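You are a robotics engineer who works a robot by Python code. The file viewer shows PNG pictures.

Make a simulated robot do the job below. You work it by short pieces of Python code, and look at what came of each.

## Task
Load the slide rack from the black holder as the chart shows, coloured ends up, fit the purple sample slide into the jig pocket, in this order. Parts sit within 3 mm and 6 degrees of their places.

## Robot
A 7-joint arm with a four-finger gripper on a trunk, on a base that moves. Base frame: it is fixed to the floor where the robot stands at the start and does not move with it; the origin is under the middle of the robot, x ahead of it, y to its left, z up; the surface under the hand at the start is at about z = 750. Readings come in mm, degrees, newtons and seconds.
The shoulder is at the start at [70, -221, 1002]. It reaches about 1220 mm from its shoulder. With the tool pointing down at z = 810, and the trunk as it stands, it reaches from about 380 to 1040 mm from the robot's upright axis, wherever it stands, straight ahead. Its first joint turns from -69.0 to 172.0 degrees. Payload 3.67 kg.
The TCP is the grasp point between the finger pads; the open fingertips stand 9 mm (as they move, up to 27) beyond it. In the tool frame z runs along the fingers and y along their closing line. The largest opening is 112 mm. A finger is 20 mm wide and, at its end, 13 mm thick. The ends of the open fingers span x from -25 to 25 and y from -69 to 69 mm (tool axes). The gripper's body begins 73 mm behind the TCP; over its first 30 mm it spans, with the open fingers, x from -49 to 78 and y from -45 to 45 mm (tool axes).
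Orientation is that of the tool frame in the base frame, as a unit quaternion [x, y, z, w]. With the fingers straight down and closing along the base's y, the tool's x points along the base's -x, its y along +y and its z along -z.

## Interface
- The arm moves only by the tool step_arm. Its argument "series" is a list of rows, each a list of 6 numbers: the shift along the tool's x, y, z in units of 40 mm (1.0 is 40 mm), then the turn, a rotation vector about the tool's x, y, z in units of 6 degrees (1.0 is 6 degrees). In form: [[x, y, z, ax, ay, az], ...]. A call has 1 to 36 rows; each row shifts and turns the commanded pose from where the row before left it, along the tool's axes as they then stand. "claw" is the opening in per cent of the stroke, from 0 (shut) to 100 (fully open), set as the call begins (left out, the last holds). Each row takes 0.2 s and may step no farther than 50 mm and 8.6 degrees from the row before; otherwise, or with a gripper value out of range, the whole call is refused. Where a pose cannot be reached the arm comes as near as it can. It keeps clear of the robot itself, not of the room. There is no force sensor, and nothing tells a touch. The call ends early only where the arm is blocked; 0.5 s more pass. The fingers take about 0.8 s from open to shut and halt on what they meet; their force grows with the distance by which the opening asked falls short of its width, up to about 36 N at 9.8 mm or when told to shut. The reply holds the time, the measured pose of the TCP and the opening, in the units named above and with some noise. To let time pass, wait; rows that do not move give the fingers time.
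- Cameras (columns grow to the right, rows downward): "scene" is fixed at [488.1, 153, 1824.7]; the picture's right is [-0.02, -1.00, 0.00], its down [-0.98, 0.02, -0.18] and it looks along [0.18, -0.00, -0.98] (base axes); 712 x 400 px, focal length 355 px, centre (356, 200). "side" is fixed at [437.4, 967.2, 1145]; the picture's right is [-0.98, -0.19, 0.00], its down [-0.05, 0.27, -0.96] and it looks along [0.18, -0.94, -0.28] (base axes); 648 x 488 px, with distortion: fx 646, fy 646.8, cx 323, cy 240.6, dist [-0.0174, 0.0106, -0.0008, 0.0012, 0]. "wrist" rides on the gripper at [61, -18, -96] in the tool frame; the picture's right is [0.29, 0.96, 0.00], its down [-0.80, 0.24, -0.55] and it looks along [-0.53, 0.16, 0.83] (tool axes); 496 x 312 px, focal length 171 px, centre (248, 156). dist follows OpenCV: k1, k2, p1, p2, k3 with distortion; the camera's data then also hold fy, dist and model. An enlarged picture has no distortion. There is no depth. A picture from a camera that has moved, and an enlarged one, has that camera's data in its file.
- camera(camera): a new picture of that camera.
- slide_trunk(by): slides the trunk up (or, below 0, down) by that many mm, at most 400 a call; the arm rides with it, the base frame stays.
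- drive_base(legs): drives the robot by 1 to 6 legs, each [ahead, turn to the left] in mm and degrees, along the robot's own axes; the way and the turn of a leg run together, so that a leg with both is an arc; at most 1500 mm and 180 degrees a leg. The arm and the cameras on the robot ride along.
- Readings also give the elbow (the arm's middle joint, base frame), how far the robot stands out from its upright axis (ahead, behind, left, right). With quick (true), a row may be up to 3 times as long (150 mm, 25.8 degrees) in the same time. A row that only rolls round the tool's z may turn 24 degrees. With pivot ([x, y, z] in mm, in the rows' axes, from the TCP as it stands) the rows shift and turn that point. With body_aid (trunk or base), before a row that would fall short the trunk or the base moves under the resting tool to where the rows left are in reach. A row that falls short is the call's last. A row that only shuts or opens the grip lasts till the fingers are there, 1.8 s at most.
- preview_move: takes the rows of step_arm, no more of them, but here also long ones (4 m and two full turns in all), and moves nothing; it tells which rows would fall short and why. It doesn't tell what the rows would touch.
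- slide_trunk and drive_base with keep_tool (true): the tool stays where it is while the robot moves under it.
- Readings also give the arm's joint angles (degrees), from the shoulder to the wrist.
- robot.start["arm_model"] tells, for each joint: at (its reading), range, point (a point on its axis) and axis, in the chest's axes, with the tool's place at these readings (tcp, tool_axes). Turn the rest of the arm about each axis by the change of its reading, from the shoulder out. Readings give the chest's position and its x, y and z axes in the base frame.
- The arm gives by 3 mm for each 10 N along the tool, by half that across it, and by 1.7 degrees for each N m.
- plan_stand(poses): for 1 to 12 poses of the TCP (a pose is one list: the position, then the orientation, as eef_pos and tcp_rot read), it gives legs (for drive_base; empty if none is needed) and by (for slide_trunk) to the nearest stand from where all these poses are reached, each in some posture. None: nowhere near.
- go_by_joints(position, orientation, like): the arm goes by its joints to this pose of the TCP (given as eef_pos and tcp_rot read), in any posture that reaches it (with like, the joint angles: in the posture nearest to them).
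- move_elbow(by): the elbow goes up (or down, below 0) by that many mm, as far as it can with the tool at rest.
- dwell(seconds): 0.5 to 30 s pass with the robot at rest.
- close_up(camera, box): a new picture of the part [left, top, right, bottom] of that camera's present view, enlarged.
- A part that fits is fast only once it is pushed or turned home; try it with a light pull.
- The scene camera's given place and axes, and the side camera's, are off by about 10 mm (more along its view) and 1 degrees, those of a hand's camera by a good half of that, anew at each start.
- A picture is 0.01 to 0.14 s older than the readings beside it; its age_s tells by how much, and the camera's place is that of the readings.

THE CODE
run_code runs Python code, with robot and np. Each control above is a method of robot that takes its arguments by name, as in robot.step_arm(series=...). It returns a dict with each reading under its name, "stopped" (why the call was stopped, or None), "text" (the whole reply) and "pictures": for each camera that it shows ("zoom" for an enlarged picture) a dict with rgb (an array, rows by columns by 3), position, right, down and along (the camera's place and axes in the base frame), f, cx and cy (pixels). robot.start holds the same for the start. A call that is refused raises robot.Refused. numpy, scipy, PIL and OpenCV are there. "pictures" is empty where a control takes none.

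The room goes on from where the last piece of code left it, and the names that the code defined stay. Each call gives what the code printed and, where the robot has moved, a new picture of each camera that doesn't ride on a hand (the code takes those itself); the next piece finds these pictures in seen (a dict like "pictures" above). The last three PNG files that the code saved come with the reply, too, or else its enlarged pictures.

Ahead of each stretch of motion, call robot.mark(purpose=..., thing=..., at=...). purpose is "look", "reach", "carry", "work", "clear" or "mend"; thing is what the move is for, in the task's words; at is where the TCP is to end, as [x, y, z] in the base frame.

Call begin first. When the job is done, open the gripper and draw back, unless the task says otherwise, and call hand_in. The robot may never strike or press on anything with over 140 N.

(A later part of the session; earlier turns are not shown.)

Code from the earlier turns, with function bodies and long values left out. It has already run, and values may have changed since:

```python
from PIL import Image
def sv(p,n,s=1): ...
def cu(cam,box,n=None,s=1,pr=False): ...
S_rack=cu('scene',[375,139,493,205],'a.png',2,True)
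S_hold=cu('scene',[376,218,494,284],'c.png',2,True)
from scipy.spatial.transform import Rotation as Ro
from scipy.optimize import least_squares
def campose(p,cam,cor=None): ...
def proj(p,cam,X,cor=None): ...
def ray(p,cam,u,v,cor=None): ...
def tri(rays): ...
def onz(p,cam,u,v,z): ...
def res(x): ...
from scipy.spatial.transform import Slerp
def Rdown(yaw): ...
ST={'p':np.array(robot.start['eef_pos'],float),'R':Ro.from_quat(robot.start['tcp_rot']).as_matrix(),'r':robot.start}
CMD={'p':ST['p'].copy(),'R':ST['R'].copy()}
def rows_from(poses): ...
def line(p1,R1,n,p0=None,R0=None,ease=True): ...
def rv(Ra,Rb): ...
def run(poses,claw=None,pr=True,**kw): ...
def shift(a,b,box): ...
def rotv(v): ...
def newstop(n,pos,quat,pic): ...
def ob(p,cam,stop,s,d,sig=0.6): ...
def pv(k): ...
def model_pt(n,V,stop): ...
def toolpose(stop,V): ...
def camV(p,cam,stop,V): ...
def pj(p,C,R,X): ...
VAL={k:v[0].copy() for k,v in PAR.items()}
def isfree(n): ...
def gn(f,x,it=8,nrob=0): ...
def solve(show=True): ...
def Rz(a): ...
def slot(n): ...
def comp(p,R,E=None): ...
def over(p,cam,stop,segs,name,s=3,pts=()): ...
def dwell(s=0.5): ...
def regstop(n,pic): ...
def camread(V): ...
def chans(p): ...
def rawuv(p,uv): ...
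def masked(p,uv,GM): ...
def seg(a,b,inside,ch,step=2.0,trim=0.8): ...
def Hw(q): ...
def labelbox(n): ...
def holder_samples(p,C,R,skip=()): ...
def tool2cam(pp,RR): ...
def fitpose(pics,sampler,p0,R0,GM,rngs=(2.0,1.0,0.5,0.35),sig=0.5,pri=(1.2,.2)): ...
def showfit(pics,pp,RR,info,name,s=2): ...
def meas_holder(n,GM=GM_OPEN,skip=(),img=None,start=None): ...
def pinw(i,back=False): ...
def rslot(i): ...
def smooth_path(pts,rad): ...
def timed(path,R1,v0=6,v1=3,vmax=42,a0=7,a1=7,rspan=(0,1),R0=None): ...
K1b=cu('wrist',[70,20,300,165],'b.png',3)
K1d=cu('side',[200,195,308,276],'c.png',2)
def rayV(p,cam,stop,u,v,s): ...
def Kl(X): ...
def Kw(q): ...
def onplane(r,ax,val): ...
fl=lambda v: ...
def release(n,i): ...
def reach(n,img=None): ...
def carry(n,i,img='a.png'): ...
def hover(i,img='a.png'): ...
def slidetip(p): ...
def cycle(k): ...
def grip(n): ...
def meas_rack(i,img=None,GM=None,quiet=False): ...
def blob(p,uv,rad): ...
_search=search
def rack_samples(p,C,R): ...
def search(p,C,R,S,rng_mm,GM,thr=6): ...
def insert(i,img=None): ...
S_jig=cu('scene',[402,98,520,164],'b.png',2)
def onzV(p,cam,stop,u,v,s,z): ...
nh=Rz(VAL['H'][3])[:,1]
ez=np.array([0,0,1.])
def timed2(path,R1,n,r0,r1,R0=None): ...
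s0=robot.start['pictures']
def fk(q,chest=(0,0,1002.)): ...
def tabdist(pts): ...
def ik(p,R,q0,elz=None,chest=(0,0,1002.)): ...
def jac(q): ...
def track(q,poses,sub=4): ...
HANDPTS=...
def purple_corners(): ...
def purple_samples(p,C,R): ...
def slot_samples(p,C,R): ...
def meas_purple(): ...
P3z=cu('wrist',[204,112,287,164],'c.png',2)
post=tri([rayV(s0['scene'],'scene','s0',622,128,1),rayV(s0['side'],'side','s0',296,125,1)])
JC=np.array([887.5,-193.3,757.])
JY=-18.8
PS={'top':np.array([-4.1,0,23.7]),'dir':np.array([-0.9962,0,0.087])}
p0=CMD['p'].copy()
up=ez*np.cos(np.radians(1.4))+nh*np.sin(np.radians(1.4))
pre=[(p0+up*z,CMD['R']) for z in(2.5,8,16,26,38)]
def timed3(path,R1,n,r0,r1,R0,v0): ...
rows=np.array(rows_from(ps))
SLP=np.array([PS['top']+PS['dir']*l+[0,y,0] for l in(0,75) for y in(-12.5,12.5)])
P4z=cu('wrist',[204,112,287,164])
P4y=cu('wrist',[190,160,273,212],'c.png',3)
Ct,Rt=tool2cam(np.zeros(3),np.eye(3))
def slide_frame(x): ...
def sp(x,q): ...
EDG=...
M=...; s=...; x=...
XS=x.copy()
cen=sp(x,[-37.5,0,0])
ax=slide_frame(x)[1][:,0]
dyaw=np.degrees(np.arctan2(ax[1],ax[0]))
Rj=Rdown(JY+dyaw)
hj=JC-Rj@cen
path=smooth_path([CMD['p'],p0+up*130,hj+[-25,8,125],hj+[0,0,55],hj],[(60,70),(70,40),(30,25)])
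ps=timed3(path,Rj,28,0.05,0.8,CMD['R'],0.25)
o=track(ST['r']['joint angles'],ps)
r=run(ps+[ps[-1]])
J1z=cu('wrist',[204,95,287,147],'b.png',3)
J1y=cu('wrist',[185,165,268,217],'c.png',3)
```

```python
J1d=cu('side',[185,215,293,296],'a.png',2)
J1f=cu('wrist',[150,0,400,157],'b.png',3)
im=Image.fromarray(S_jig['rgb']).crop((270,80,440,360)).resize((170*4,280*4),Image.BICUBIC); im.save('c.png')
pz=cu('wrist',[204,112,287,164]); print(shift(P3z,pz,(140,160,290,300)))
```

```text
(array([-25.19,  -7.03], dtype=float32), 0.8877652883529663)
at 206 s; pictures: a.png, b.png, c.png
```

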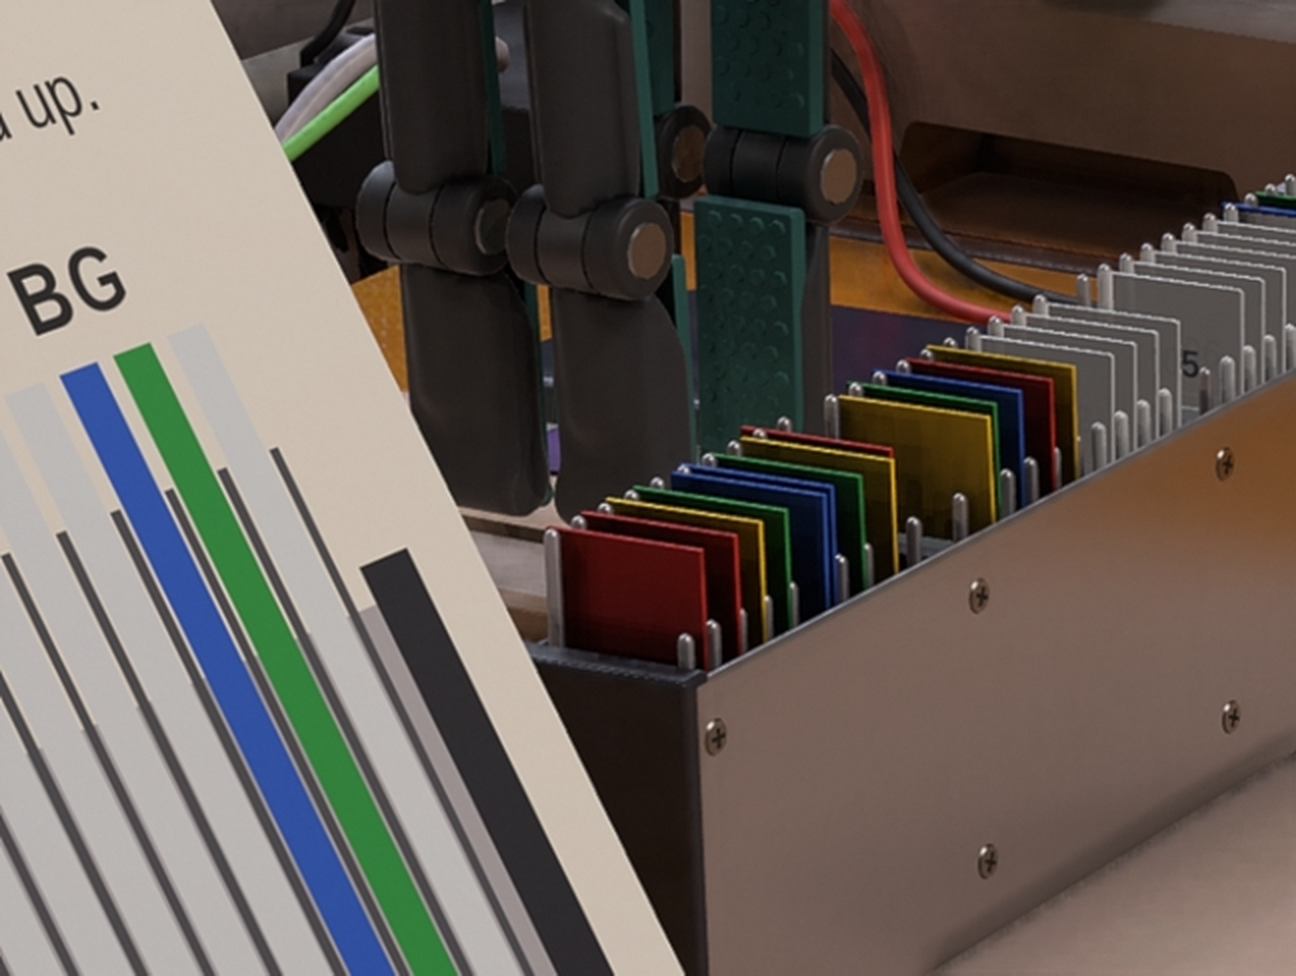

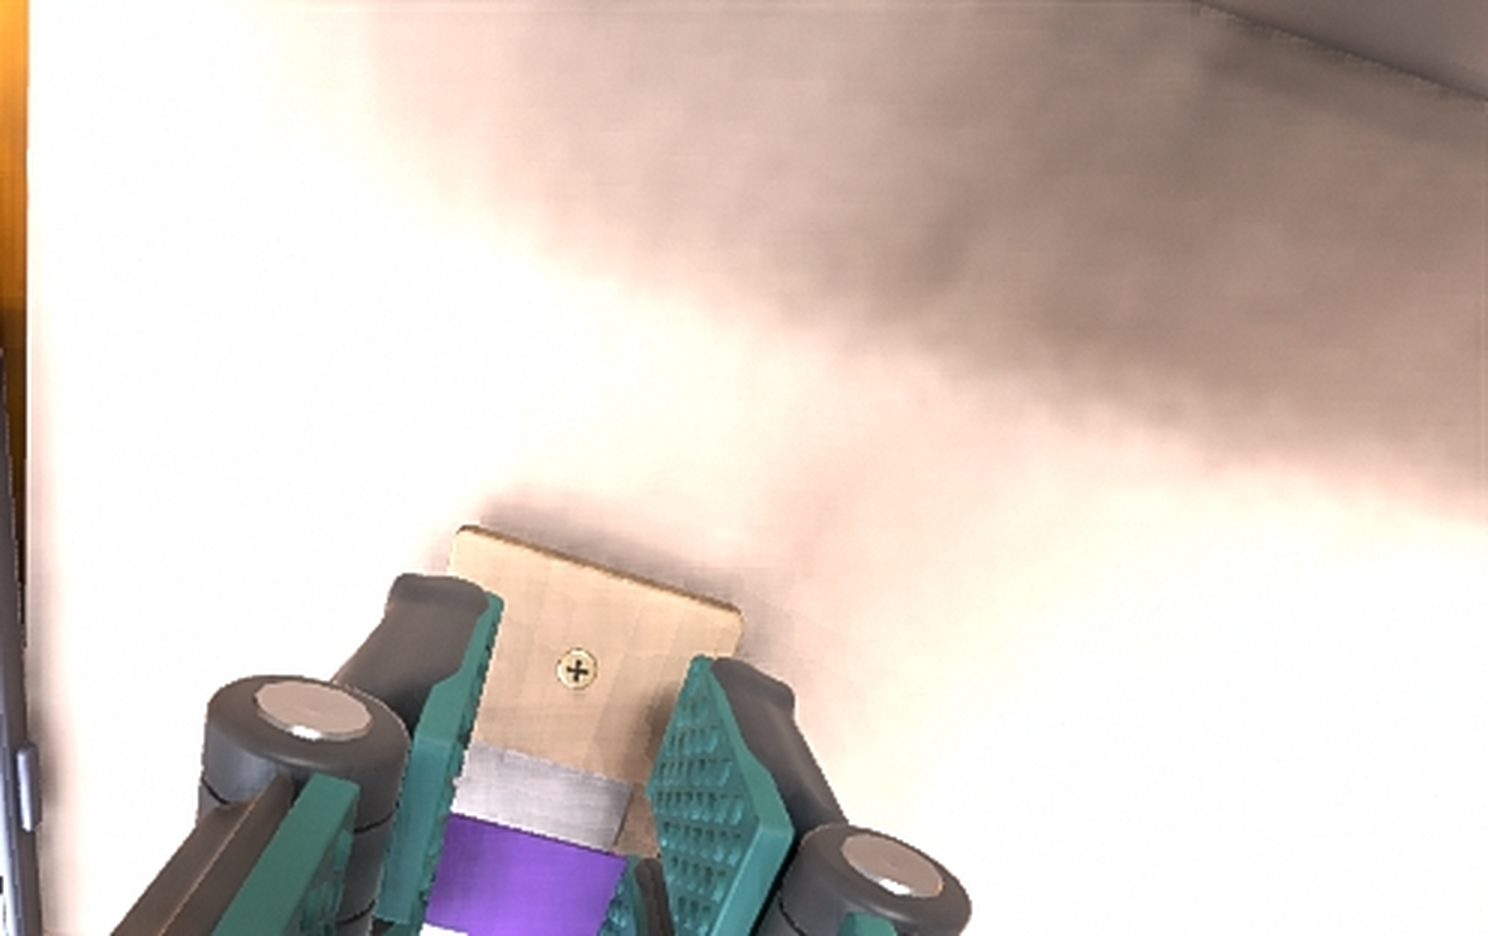

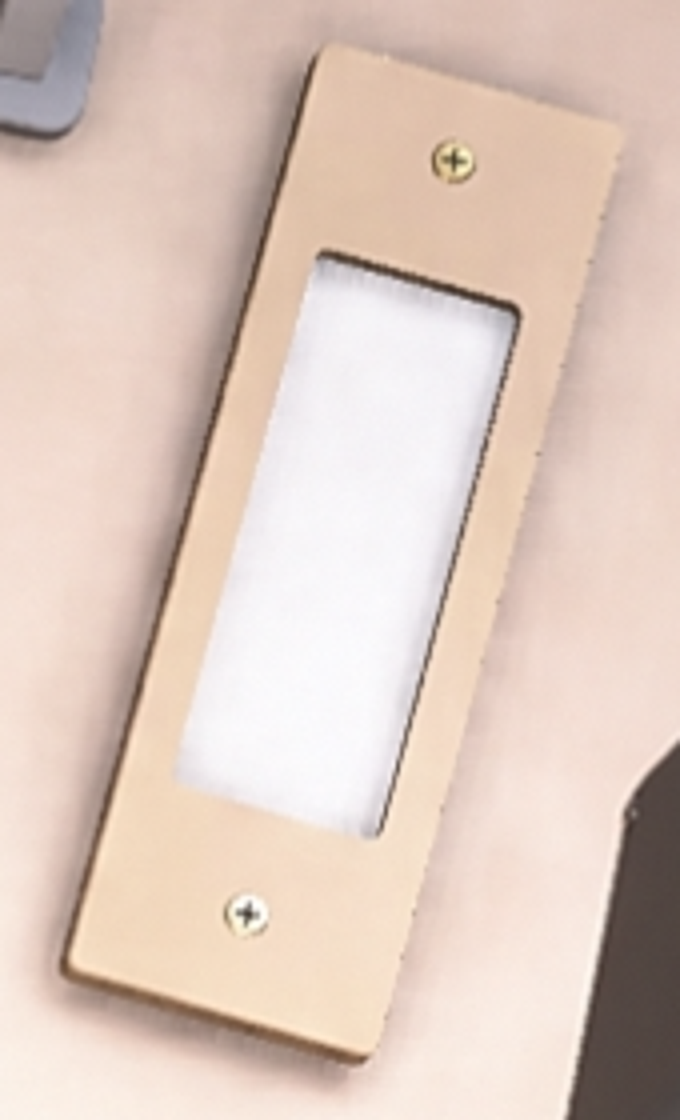

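```python
regstop('j1',J1z); p_r,R_r=ST['p'].copy(),ST['R'].copy()
# x: jig x,y,z,yaw, screw half, screw h, hl, hw, depth, pocket dx, dy | tool 6 | scene offset 2 | side offset 2
xj0=np.r_[887.5,-193.3,757,-18.8,55,0.9,39,14,2.5,0,0,np.zeros(10)]; sj=np.r_[3,3,2,2,1,.2,2,1,1.5,.7,.3,[.8]*3,[.1]*3,[.6]*4]
Jw=lambda x,q:x[:3]+np.asarray(q,float)@Rz(x[3]).T
def jcam(x,p,c):
    if c=='w': return tool2cam(p_r+x[11:14],rotv(x[14:17])@R_r)
    if c=='k': return camV(p,'wrist','k1',VAL)
    C,R=camV(p,'scene' if c=='s' else 'side','s0',VAL); o=x[17:19] if c=='s' else x[19:21]; return C+R@[o[0],o[1],0],R
def jq(x,k,t):
    hl,hw,dp,dx,dy=x[6:11]
    return {'nearrim':[dx-hl,dy+t,0],'farrim':[dx+hl,dy+t,0],'leftrim':[dx+t,dy+hw,0],'rightrim':[dx+t,dy-hw,0],'farfloor':[dx+hl,dy+t,-dp],'rightfloor':[dx+t,dy-hw,-dp],'leftfloor':[dx+t,dy+hw,-dp]}[k]
PTS=[(S_jig,'s',(270+247/4,80+913/4),-1,.4),(S_jig,'s',(270+454/4,80+160/4),1,.4),(J1z,'w',(771/3,319/3),-1,.4),(J1y,'w',(643/3,606/3),1,.4),(K1b,'k',(414/3,673/3),-1,.7)]
LIN=[(S_jig,'s','nearrim',(-11,11),'hold',(1,0,0)),(S_jig,'s','leftrim',(-35,35),'hold',(0,-1,0)),(S_jig,'s','farrim',(-11,11),'dark',(-1,0,0)),(S_jig,'s','rightrim',(-35,35),'dark',(0,1,0)),
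     (S_jig,'s','farfloor',(-11,11),'lit',(-1,0,0)),(J1z,'w','nearrim',(-10,11),'hold',(1,0,0)),(J1z,'w','leftrim',(-36,-27),'dark',(0,-1,0)),
     (K1d,'d','rightrim',(0,26),'dark',(0,0,-1)),(K1d,'d','rightfloor',(0,26),'dark',(0,0,1))]
xj=xj0.copy()
def fj(x,M):
    r=[]
    for p,c,uv,sg,sd in PTS: r+=list((pj(p,*jcam(x,p,c),Jw(x,[sg*x[4],0,x[5]]))-uv)/sd)
    for p,c,k,t,n,q in M: r.append((pj(p,*jcam(x,p,c),Jw(x,jq(x,k,t)))-q)@n/1.0)
    pp,RR=p_r+x[11:14],rotv(x[14:17])@R_r
    for y,uv in((25.8,(647/2,249/2)),(-25.8,(838/2,176/2))): r+=list((pj(J1d,*jcam(x,J1d,'d'),pp+RR@[25.97,y,-21.5])-uv)/1.0)
    return np.r_[r,(x-xj0)/sj]
xj=least_squares(lambda x:fj(x,[]),xj).x; print(xj)
for rg in(1.3,0.8,0.5):
    M=[]
    for p,c,k,(a,b),ch,ins in LIN:
        C,R=jcam(xj,p,c); ts=np.linspace(a,b,10); T=Jw(xj,jq(xj,k,1))-Jw(xj,jq(xj,k,0)); n0=len(M)
        for t in ts:
            X=Jw(xj,jq(xj,k,t)); m=_search(p,C,R,[(X,T,X+Rz(xj[3])@ins,ch)],rg,None,thr=2)
            if m: M.append((p,c,k,t,m[0][1],m[0][2]))
    s=least_squares(lambda x:fj(x,M),xj,loss='soft_l1'); xj=s.x
sd=np.sqrt(np.diag(np.linalg.inv(s.jac.T@s.jac))); print(xj); print(sd); print(s.fun[:10],s.fun[10+len(M):14+len(M)])
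for p,c,k,*_ in LIN: e=np.array([f for m,f in zip(M,s.fun[10:]) if m[0] is p and m[2]==k]); print(c,k,len(e),e.mean().round(2) if len(e) else '',e.std().round(2) if len(e) else '')
Jl=lambda X:Rz(xj[3]).T@(X-xj[:3])-[xj[9],xj[10],0]
def report(pp,RR):
    for nm,q in(('near end',[0,0,.5]),('far end',[-75,0,.5])): print(nm,'(underside)',Jl(pp+RR@sp(XS,q)))
    print('tips',[Jl(pp+RR@[a,b,28.0])[2].round(2) for a in(-25,25) for b in(-15,15)],'true-cmd',pp-CMD['p'],rv(RR,CMD['R']))
pp,RR=p_r+xj[11:14],rotv(xj[14:17])@R_r; report(pp,RR)
```

```text
[ 888.46 -193.13  757.04  -18.83   54.94    0.9    39.     14.      2.5     0.     -0.     -0.71    0.07    0.09    0.04    0.02   -0.02   -0.24   -0.27
   -0.2     0.46]
[ 888.39 -193.15  757.11  -18.84   54.94    0.88   39.1    14.33    2.75   -0.9    -0.14   -0.76    0.06    0.07    0.02    0.01   -0.03   -0.25   -0.31
   -0.13    0.47]
[0.46 0.5  0.61 0.09 0.13 0.19 0.1  0.1  0.28 0.16 0.11 0.42 0.49 0.56 0.1  0.09 0.09 0.44 0.38 0.43 0.51]
[ 0.52  0.6  -0.18  0.06  0.22  0.12 -0.18 -0.07 -0.86  0.08] [-1.27  1.09  1.02 -0.58]
s nearrim 10 -0.12 0.11
s leftrim 10 0.12 0.06
s farrim 10 -0.08 0.05
s rightrim 10 -0.04 0.06
s farfloor 10 0.11 0.04
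w nearrim 10 0.03 0.07
w leftrim 10 0.16 0.89
d rightrim 3 0.08 0.32
d rightfloor 2 0.15 0.03
near end (underside) [-37.12  -0.14  20.2 ]
far end (underside) [37.6   0.1  13.81]
tips [np.float64(15.64), np.float64(15.58), np.float64(15.74), np.float64(15.68)] true-cmd [0.28 0.13 0.47] [-0.07  0.14  0.15]
at 206 s; pictures: none, as the robot has not moved
```

```python
XJ=xj.copy()
def meas_jig():
    z=cu('wrist',[204,95,287,147]); y=cu('wrist',[185,170,268,222]); p0,R0=CMD['p']+[0.3,0.1,0.3],ST['R']
    x=np.zeros(6); cam=lambda x:tool2cam(p0+x[:3],rotv(x[3:])@R0); O=[]
    for p,sg in((z,-1),(y,1)):
        X=Jw(XJ,[sg*XJ[4],0,XJ[5]]); C,R=cam(x); d=((X-C)@R)[2]; uv=pj(p,C,R,X); g=-chans(p)['dark']; yy,xx=np.mgrid[0:g.shape[0],0:g.shape[1]]
        for rad in(3.2,2.0,2.0,2.0):
            m=(xx+.5-uv[0])**2+((yy+.5-uv[1])/(1 if sg<0 else .72))**2<(rad*p['f']/d)**2; v=g[m]; w=np.maximum(v.min()+0.35*(np.percentile(v,80)-v.min())-v,0); uv=np.array([(xx[m]+.5)@w,(yy[m]+.5)@w])/w.sum()
        O.append((p,X,uv)); print('screw',uv*3,'contrast',round(np.percentile(v,80)-v.min()))
    x=least_squares(lambda x:np.r_[np.concatenate([(pj(p,*cam(x),X)-uv)/0.4 for p,X,uv in O]),x/[1,1,1,.08,.08,.12]],x).x
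    pp,RR=p0+x[:3],rotv(x[3:])@R0; report(pp,RR); ST['tp'],ST['tR']=pp,RR; return z,y
meas_jig()
uj=Rz(XJ[3])[:,0]; vj=Rz(XJ[3])[:,1]
R1=rotv(vj*0.5)@CMD['R']; piv=np.array([-25,0,28.]); p1=CMD['p']+CMD['R']@piv-R1@piv-uj*0.2-ez*14.6
print('planned:'); report(p1+(ST['tp']-CMD['p']),R1@CMD['R'].T@ST['tR'])
p0=CMD['p'].copy()
r=run([(p0+(p1-p0)*[1,1,a],R1) for a in(.15,.42,.68,.87,.96,1,1)])
z,y=meas_jig(); sv(z,'a.png',2.5); sv(y,'b.png',2.5); cu('side',[200,240,254,280],'c.png',1.5);
```

```text
screw [771.1  319.77] contrast 139
screw [644.2 517.6] contrast 149
near end (underside) [-37.13  -0.15  20.11]
far end (underside) [37.6   0.03 13.73]
tips [np.float64(15.56), np.float64(15.49), np.float64(15.65), np.float64(15.58)] true-cmd [0.27 0.14 0.38] [-0.09  0.13  0.11]
planned:
near end (underside) [-37.29  -0.15   5.69]
far end (underside) [37.38  0.03 -1.33]
tips [np.float64(0.96), np.float64(0.89), np.float64(1.48), np.float64(1.41)] true-cmd [  0.32   0.12 -14.01] [0.07 0.61 0.11]
t 207.0 pos [ 849.2 -179.8  786.5] err [0.9  0.29 0.58] rot err [-0.16  0.22  0.19] gap 24.7 stopped None
screw [775.78 440.01] contrast 193
screw [620.95 708.05] contrast 146
near end (underside) [-37.43  -0.51   5.89]
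far end (underside) [37.23 -0.48 -1.22]
tips [np.float64(1.17), np.float64(1.05), np.float64(1.75), np.float64(1.63)] true-cmd [ 0.06 -0.12  0.59] [-0.16  0.23  0.  ]
at 207 s; pictures: scene, side, a.png, b.png, c.png
```

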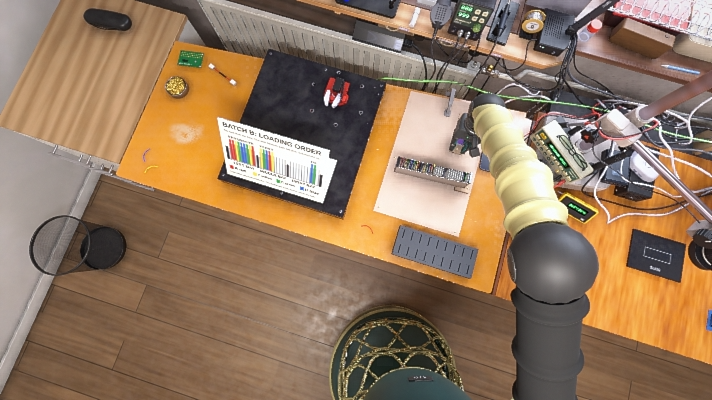

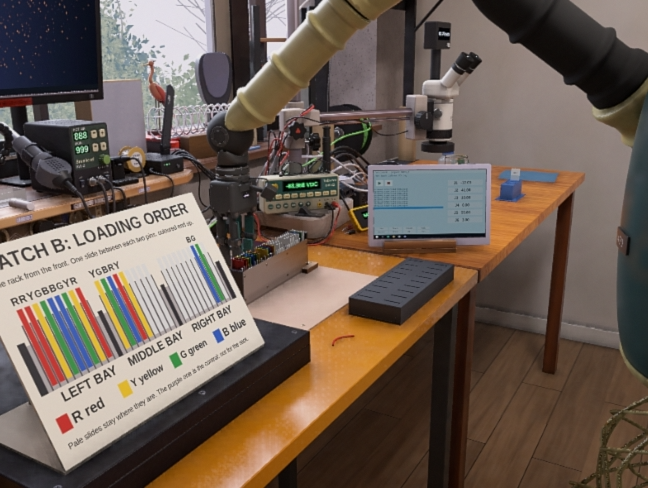

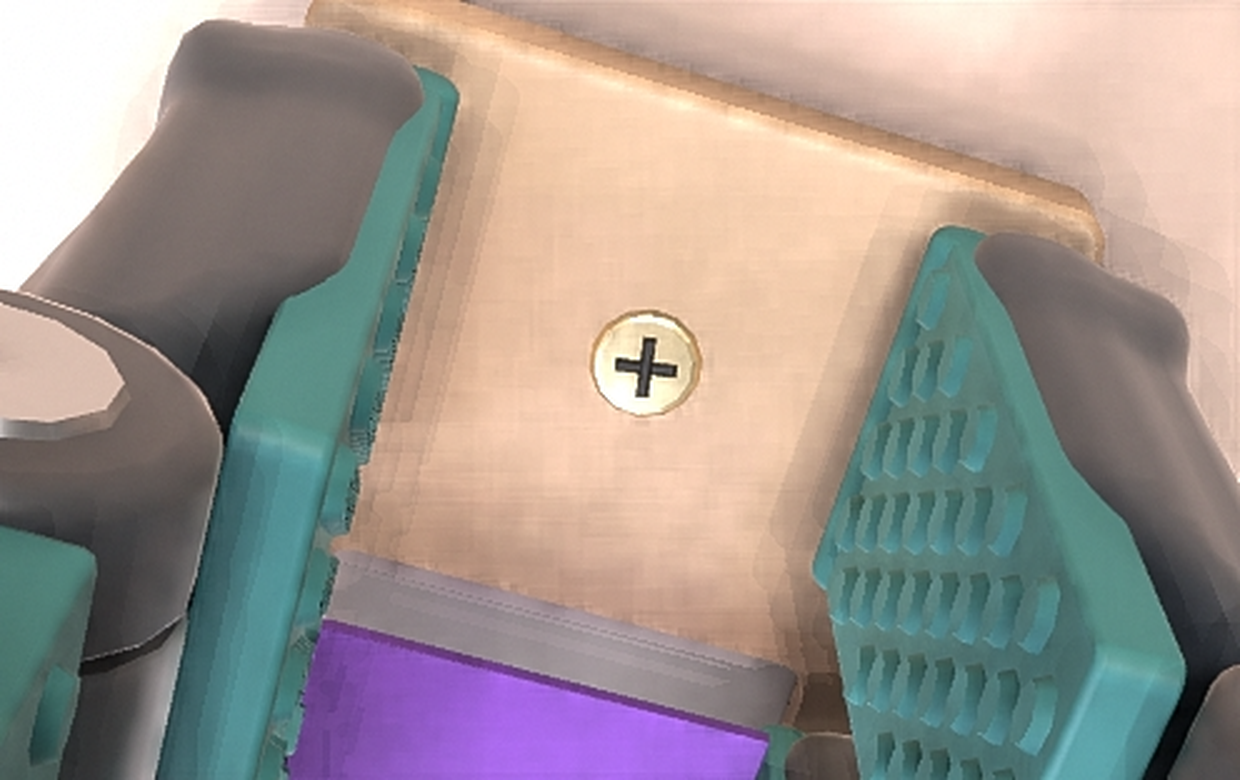

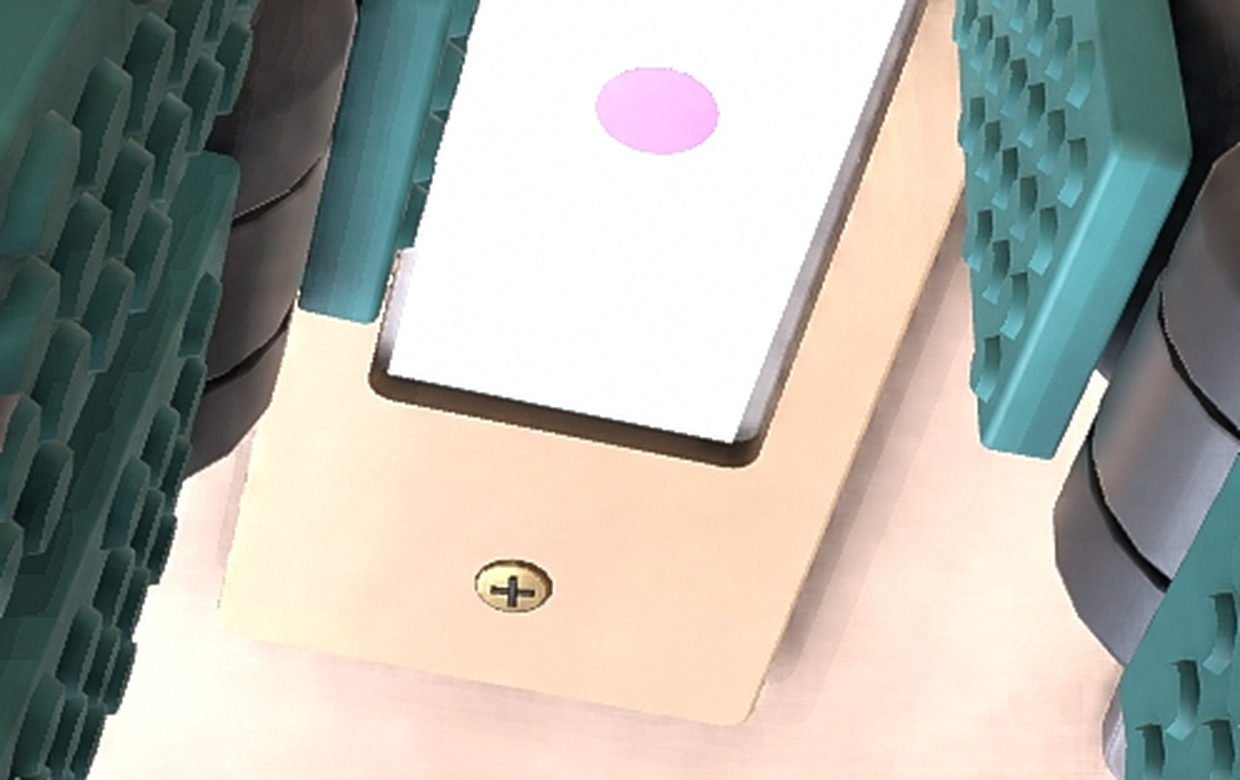

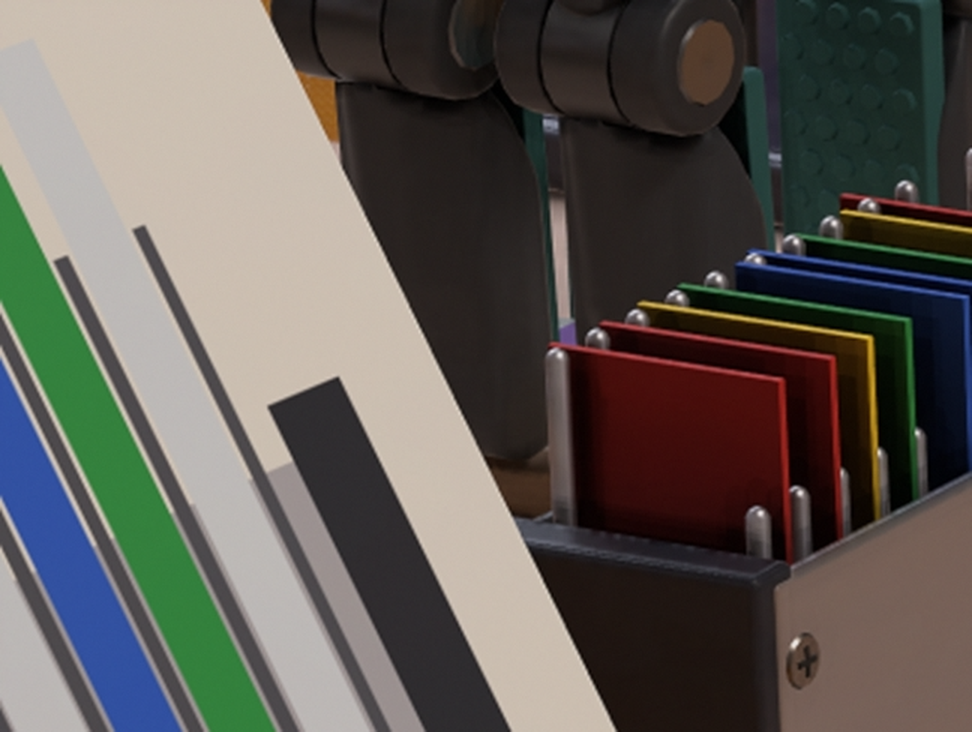

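```python
robot.mark(purpose='clear',thing='purple sample slide',at=fl(CMD['p']))
p1=CMD['p']+vj*0.3+uj*0.2-ez*0.2
r=run([(p1,CMD['R'])]*2,claw=26)
z=cu('wrist',[200,112,283,164],'a.png',2.5); y=cu('wrist',[185,170,268,222],'b.png',2.5); cu('wrist',[190,95,300,225],'c.png',2.5);
```

```text
t 207.8 pos [ 849.4 -180.   786.2] err [ 0.81 -0.13  0.48] rot err [-0.16  0.22  0.07] gap 29.1 stopped None
at 208 s; pictures: scene, side, a.png, b.png, c.png
```

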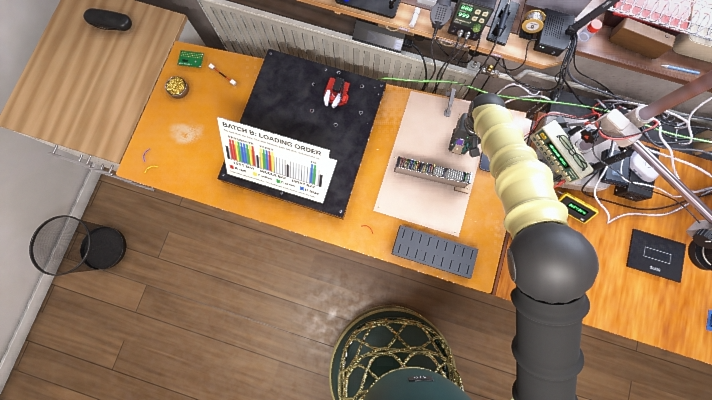

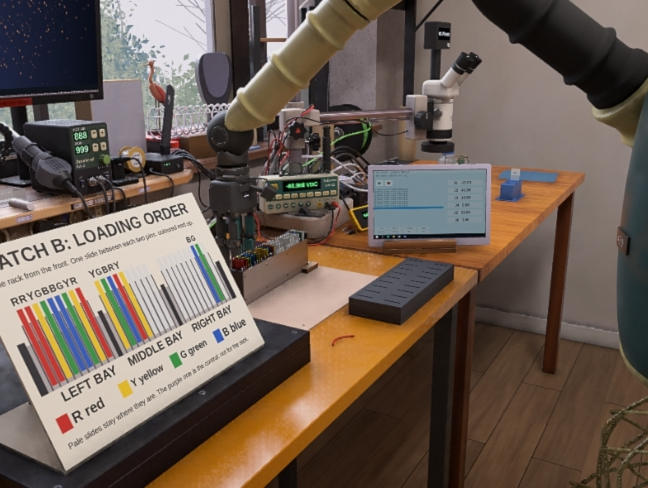

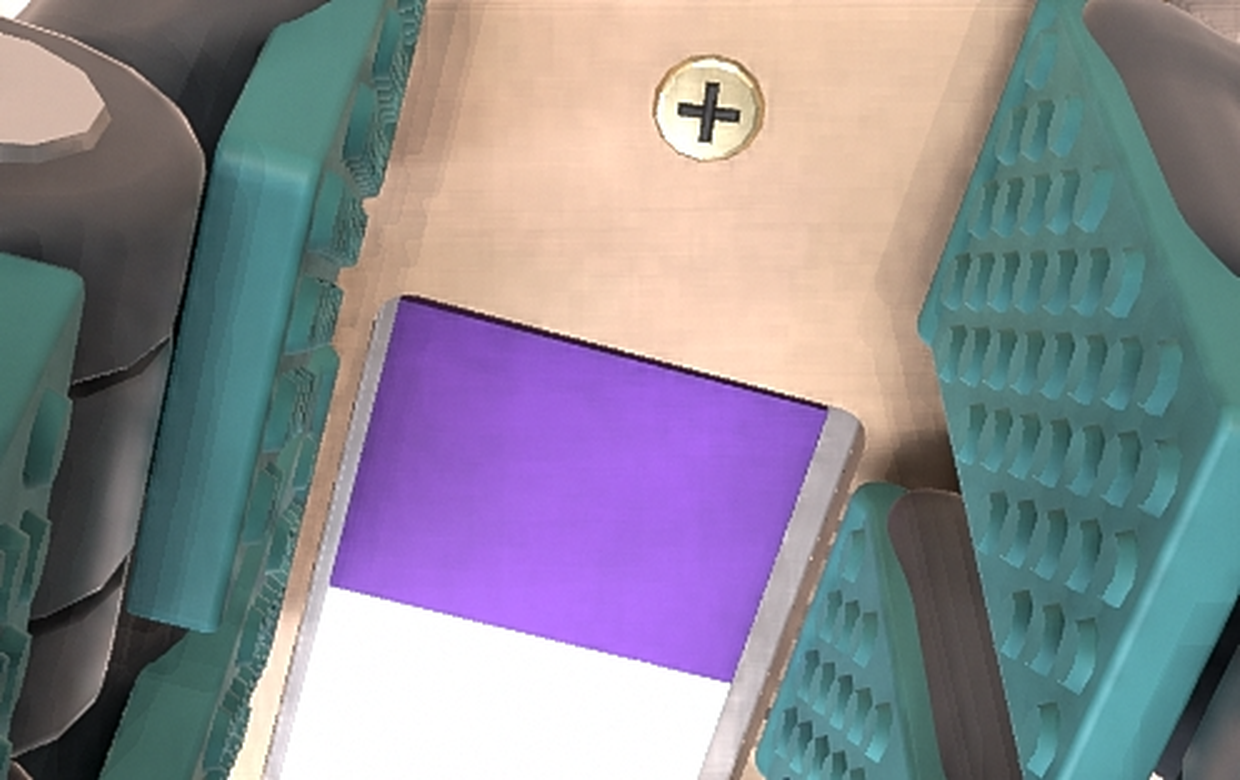

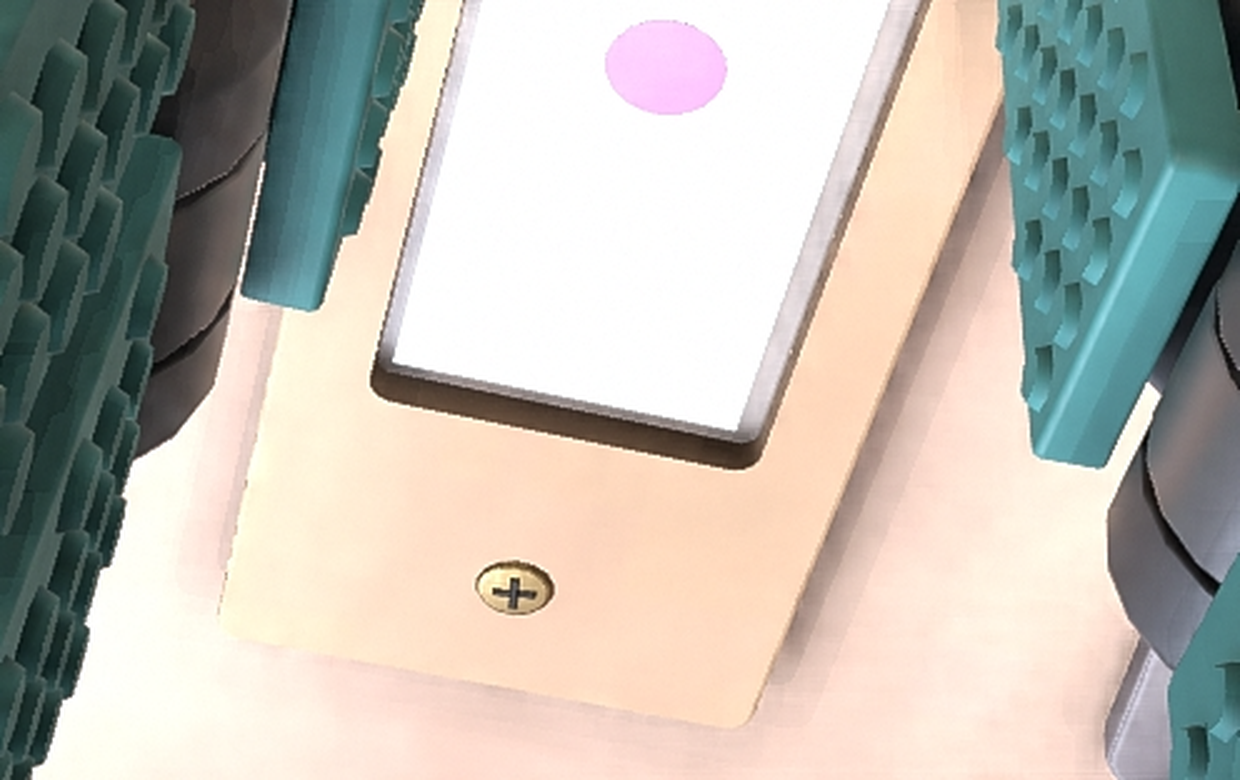

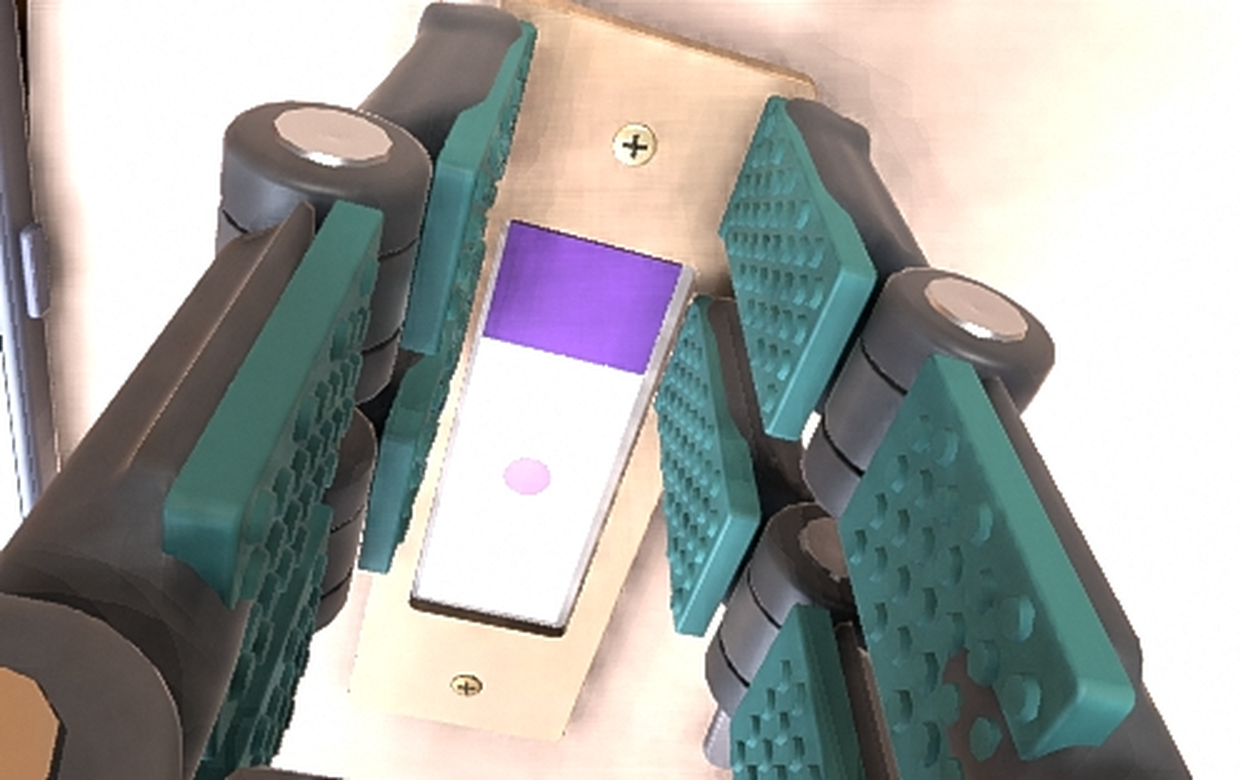

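```python
meas_jig(); C,R=tool2cam(ST['tp'],ST['tR'])
def width_z(p,a,b,s,W):
    out=[]
    for zz in np.arange(-5,4,0.05):
        P=[]
        for u,v in(a,b):
            d=R@[(u/s-p['cx'])/p['f'],(v/s-p['cy'])/p['f'],1]; P.append(C+d*(XJ[2]+zz-C[2])/d[2])
        out.append((abs(np.linalg.norm(P[0]-P[1])-W),zz,Jl(P[0]),Jl(P[1])))
    return min(out,key=lambda o:o[0])[1:]
print('coloured end',width_z(z,(401,302),(825,412),2.5,25.1)); print('label edge',width_z(z,(331,586),(731,683),2.5,25.1)); print('far end',width_z(y,(393,361),(738,430),2.5,25.0))
```

```text
screw [779.81 438.61] contrast 194
screw [619.08 712.58] contrast 151
near end (underside) [-37.08  -0.55   5.24]
far end (underside) [37.58 -0.44 -1.86]
tips [np.float64(0.52), np.float64(0.4), np.float64(1.1), np.float64(0.98)] true-cmd [ 0.09 -0.5   0.14] [-0.16  0.23  0.07]
coloured end (np.float64(-3.900000000000004), array([-36.55, -12.84,  -3.9 ]), array([-36.68,  12.27,  -3.9 ]))
label edge (np.float64(-3.250000000000006), array([-17.4 , -12.76,  -3.25]), array([-17.47,  12.34,  -3.25]))
far end (np.float64(-1.050000000000014), array([ 36.42, -12.82,  -1.05]), array([36.34, 12.18, -1.05]))
at 208 s; pictures: 468_zoom.png, 469_zoom.png
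```

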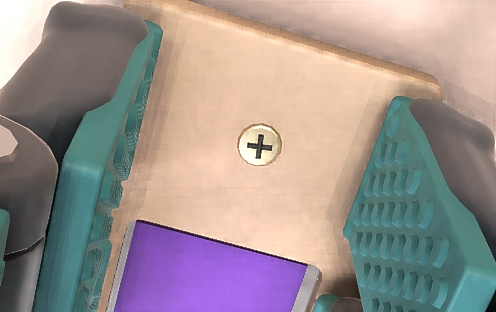

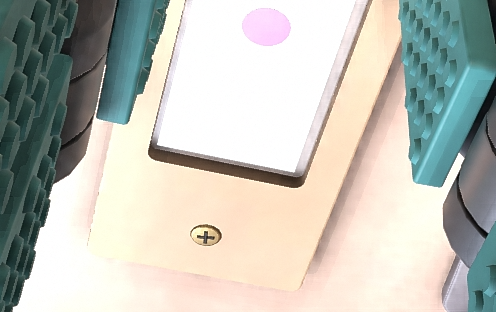

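```python
pe=np.array([765.,-215,985])
path=smooth_path([CMD['p'],CMD['p']+[0,0,135],pe],[(60,60)])
ps=timed(path,CMD['R'],v0=5,v1=4,vmax=36,a0=7,a1=7)
o=track(ST['r']['joint angles'],ps); print(o[-1].round(0),fk(o[-1])[2][3],min(tabdist(fk(q)[2]) for q in o))
robot.mark(purpose='clear',thing='purple sample slide',at=fl(pe))
r=run(ps,claw=100)
Fj=cu('scene',[430,105,500,160],'a.png',2); Fr=cu('scene',[392,148,478,196],'b.png',2); Fd=cu('side',[215,218,323,299],'c.png',2)
print('rack',shift(S_rack,cu('scene',[375,139,493,205]),(108,160,160,210)))
Fh=cu('scene',[376,218,494,284]); print('holder px',shift(S_hold,Fh,(85,195,150,235)),shift(S_hold,Fh,(550,345,600,375)))
```

```text
[151. -10.  -9.  96.  16. -58.   7.] [ 349.91 -136.12 1433.55] 290.93206178060973
t 210.4 pos [ 766.  -215.7  985.9] err [ 1.  -0.7  0.9] rot err [-0.07  0.09  0.19] gap 111.7 stopped None
rack (array([0.01, 0.06], dtype=float32), 0.952335000038147)
holder px (array([-0.4 ,  2.06], dtype=float32), 0.9832769632339478) (array([-1.22,  4.49], dtype=float32), 0.9742245674133301)
at 210 s; pictures: scene, side, a.png, b.png, c.png
```

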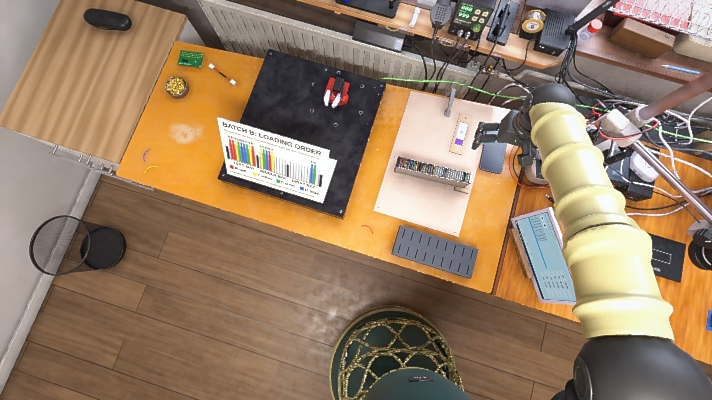

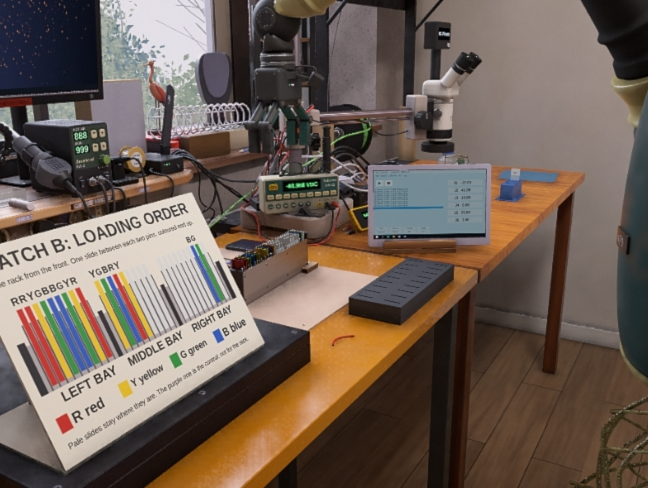

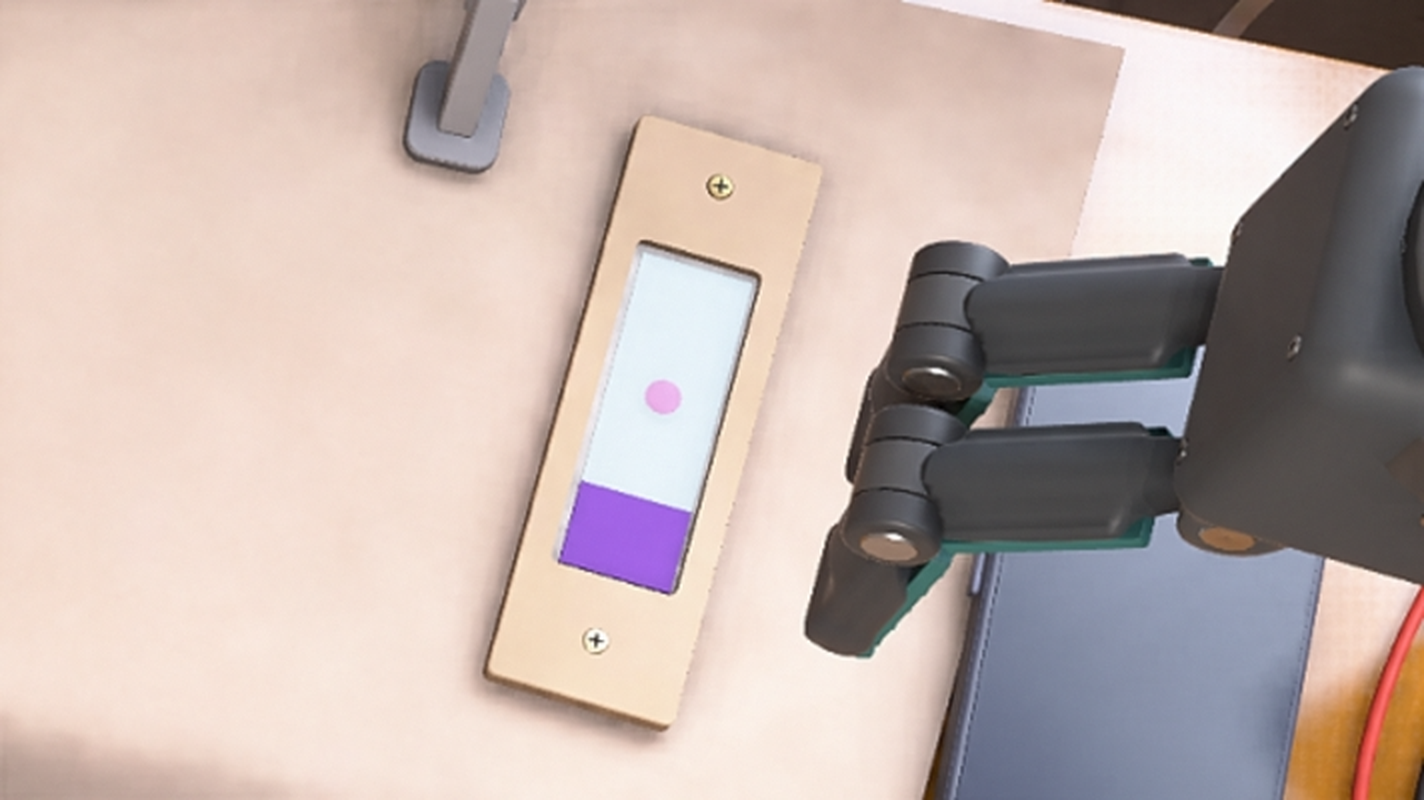

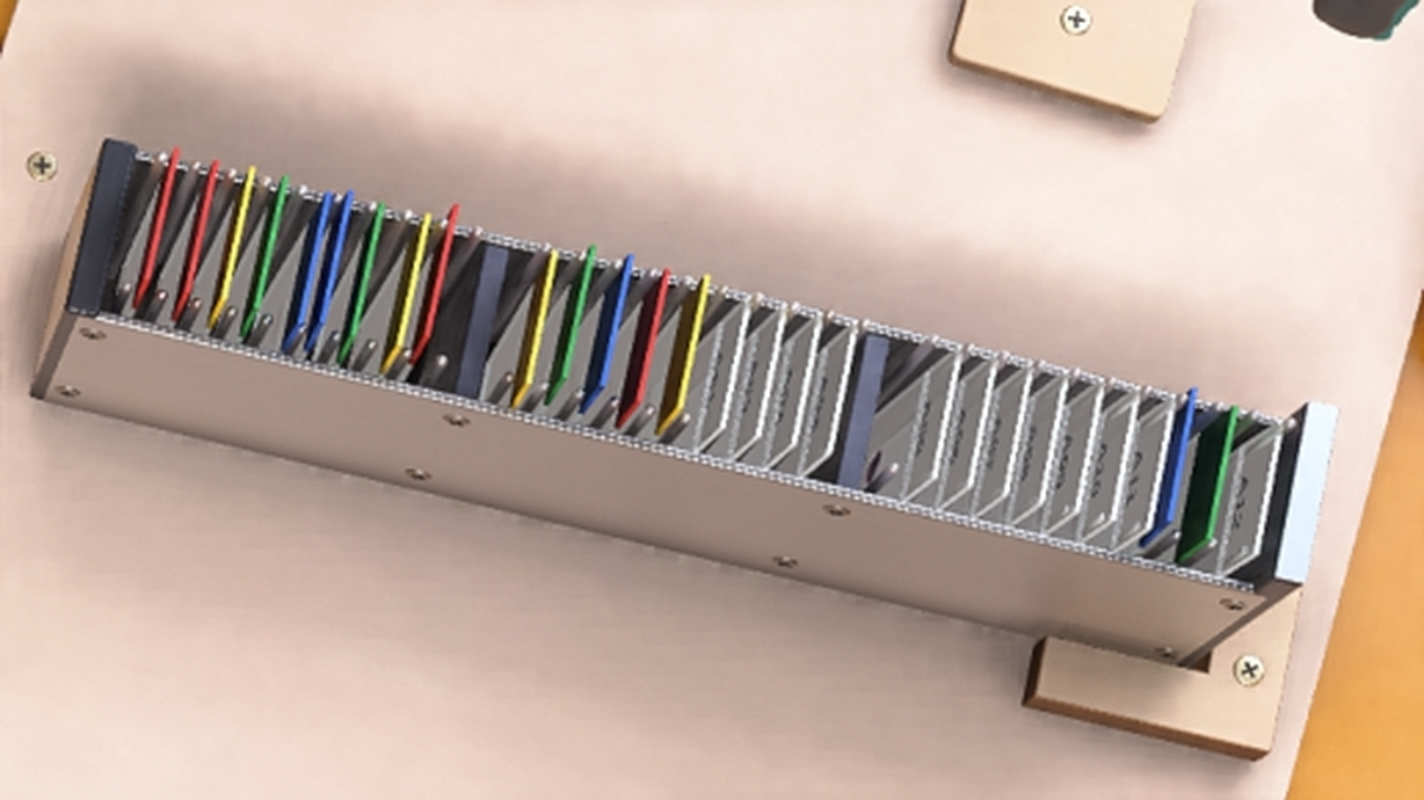

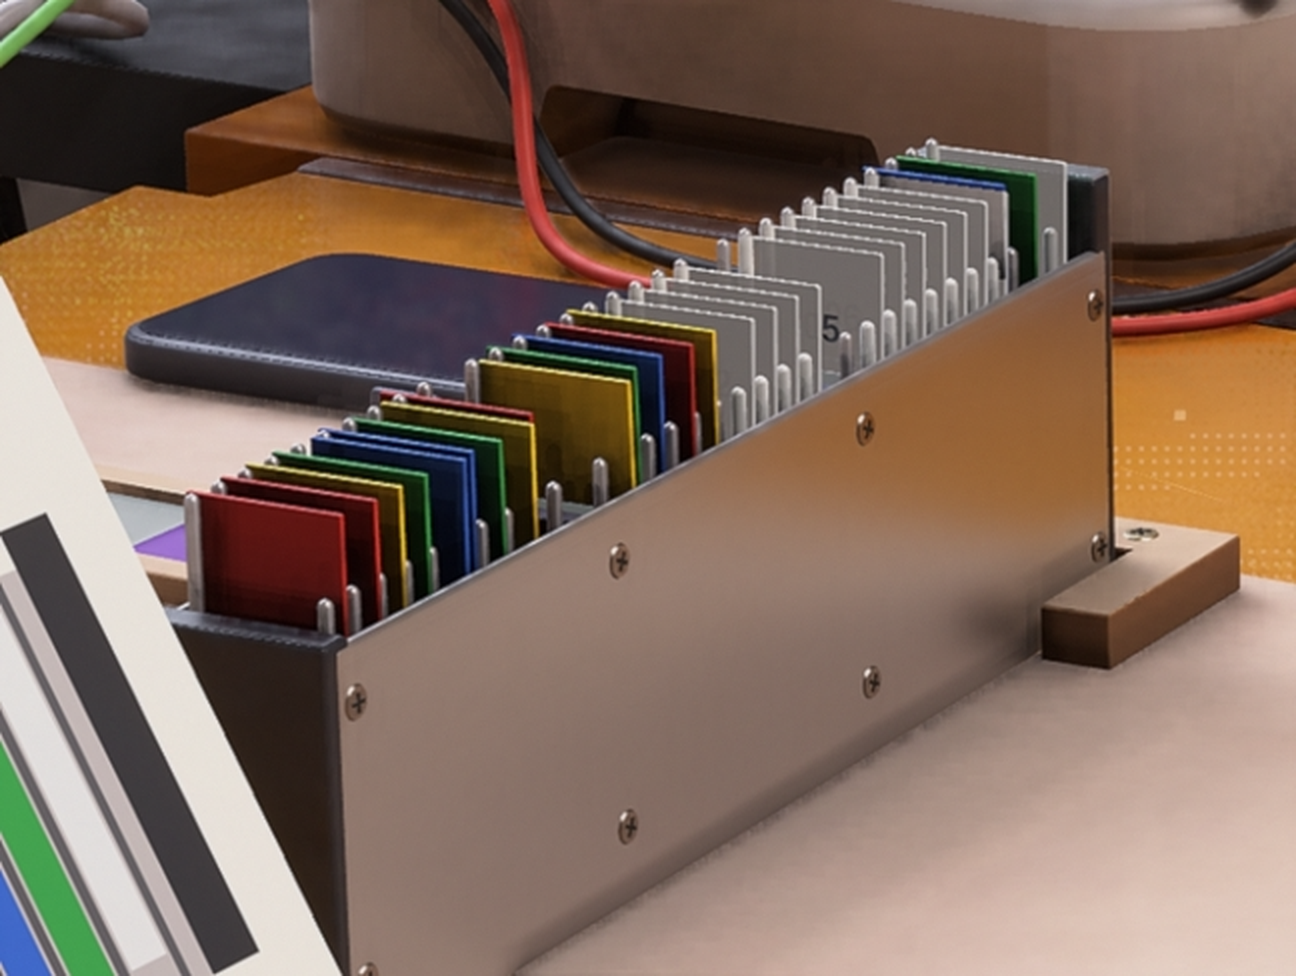

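```python
C,R=tool2cam(ST['p'],ST['R']); w=robot.camera(camera='wrist')['pictures']['wrist']; uv=pj(w,C,R,np.array([rslot(i) for i in(0,7,14,28)])); print(uv)
c=uv[1]; cu('wrist',[int(c[0]-45),int(c[1]-35),int(c[0]+45),int(c[1]+22)],'a.png',3)
c=uv[3]; cu('wrist',[int(c[0]-30),int(c[1]-25),int(c[0]+90),int(c[1]+50)],'b.png',3)
cu('side',[360,155,500,260],'c.png',1.3); print(shift(s0['side'],seen['side'],(440,170,495,250)))
```

```text
[[397.    98.58]
 [370.34  91.46]
 [338.67  83.01]
 [273.85  65.71]]
(array([0.06, 0.09], dtype=float32), 0.9542526602745056)
at 210 s; pictures: a.png, b.png, c.png
```

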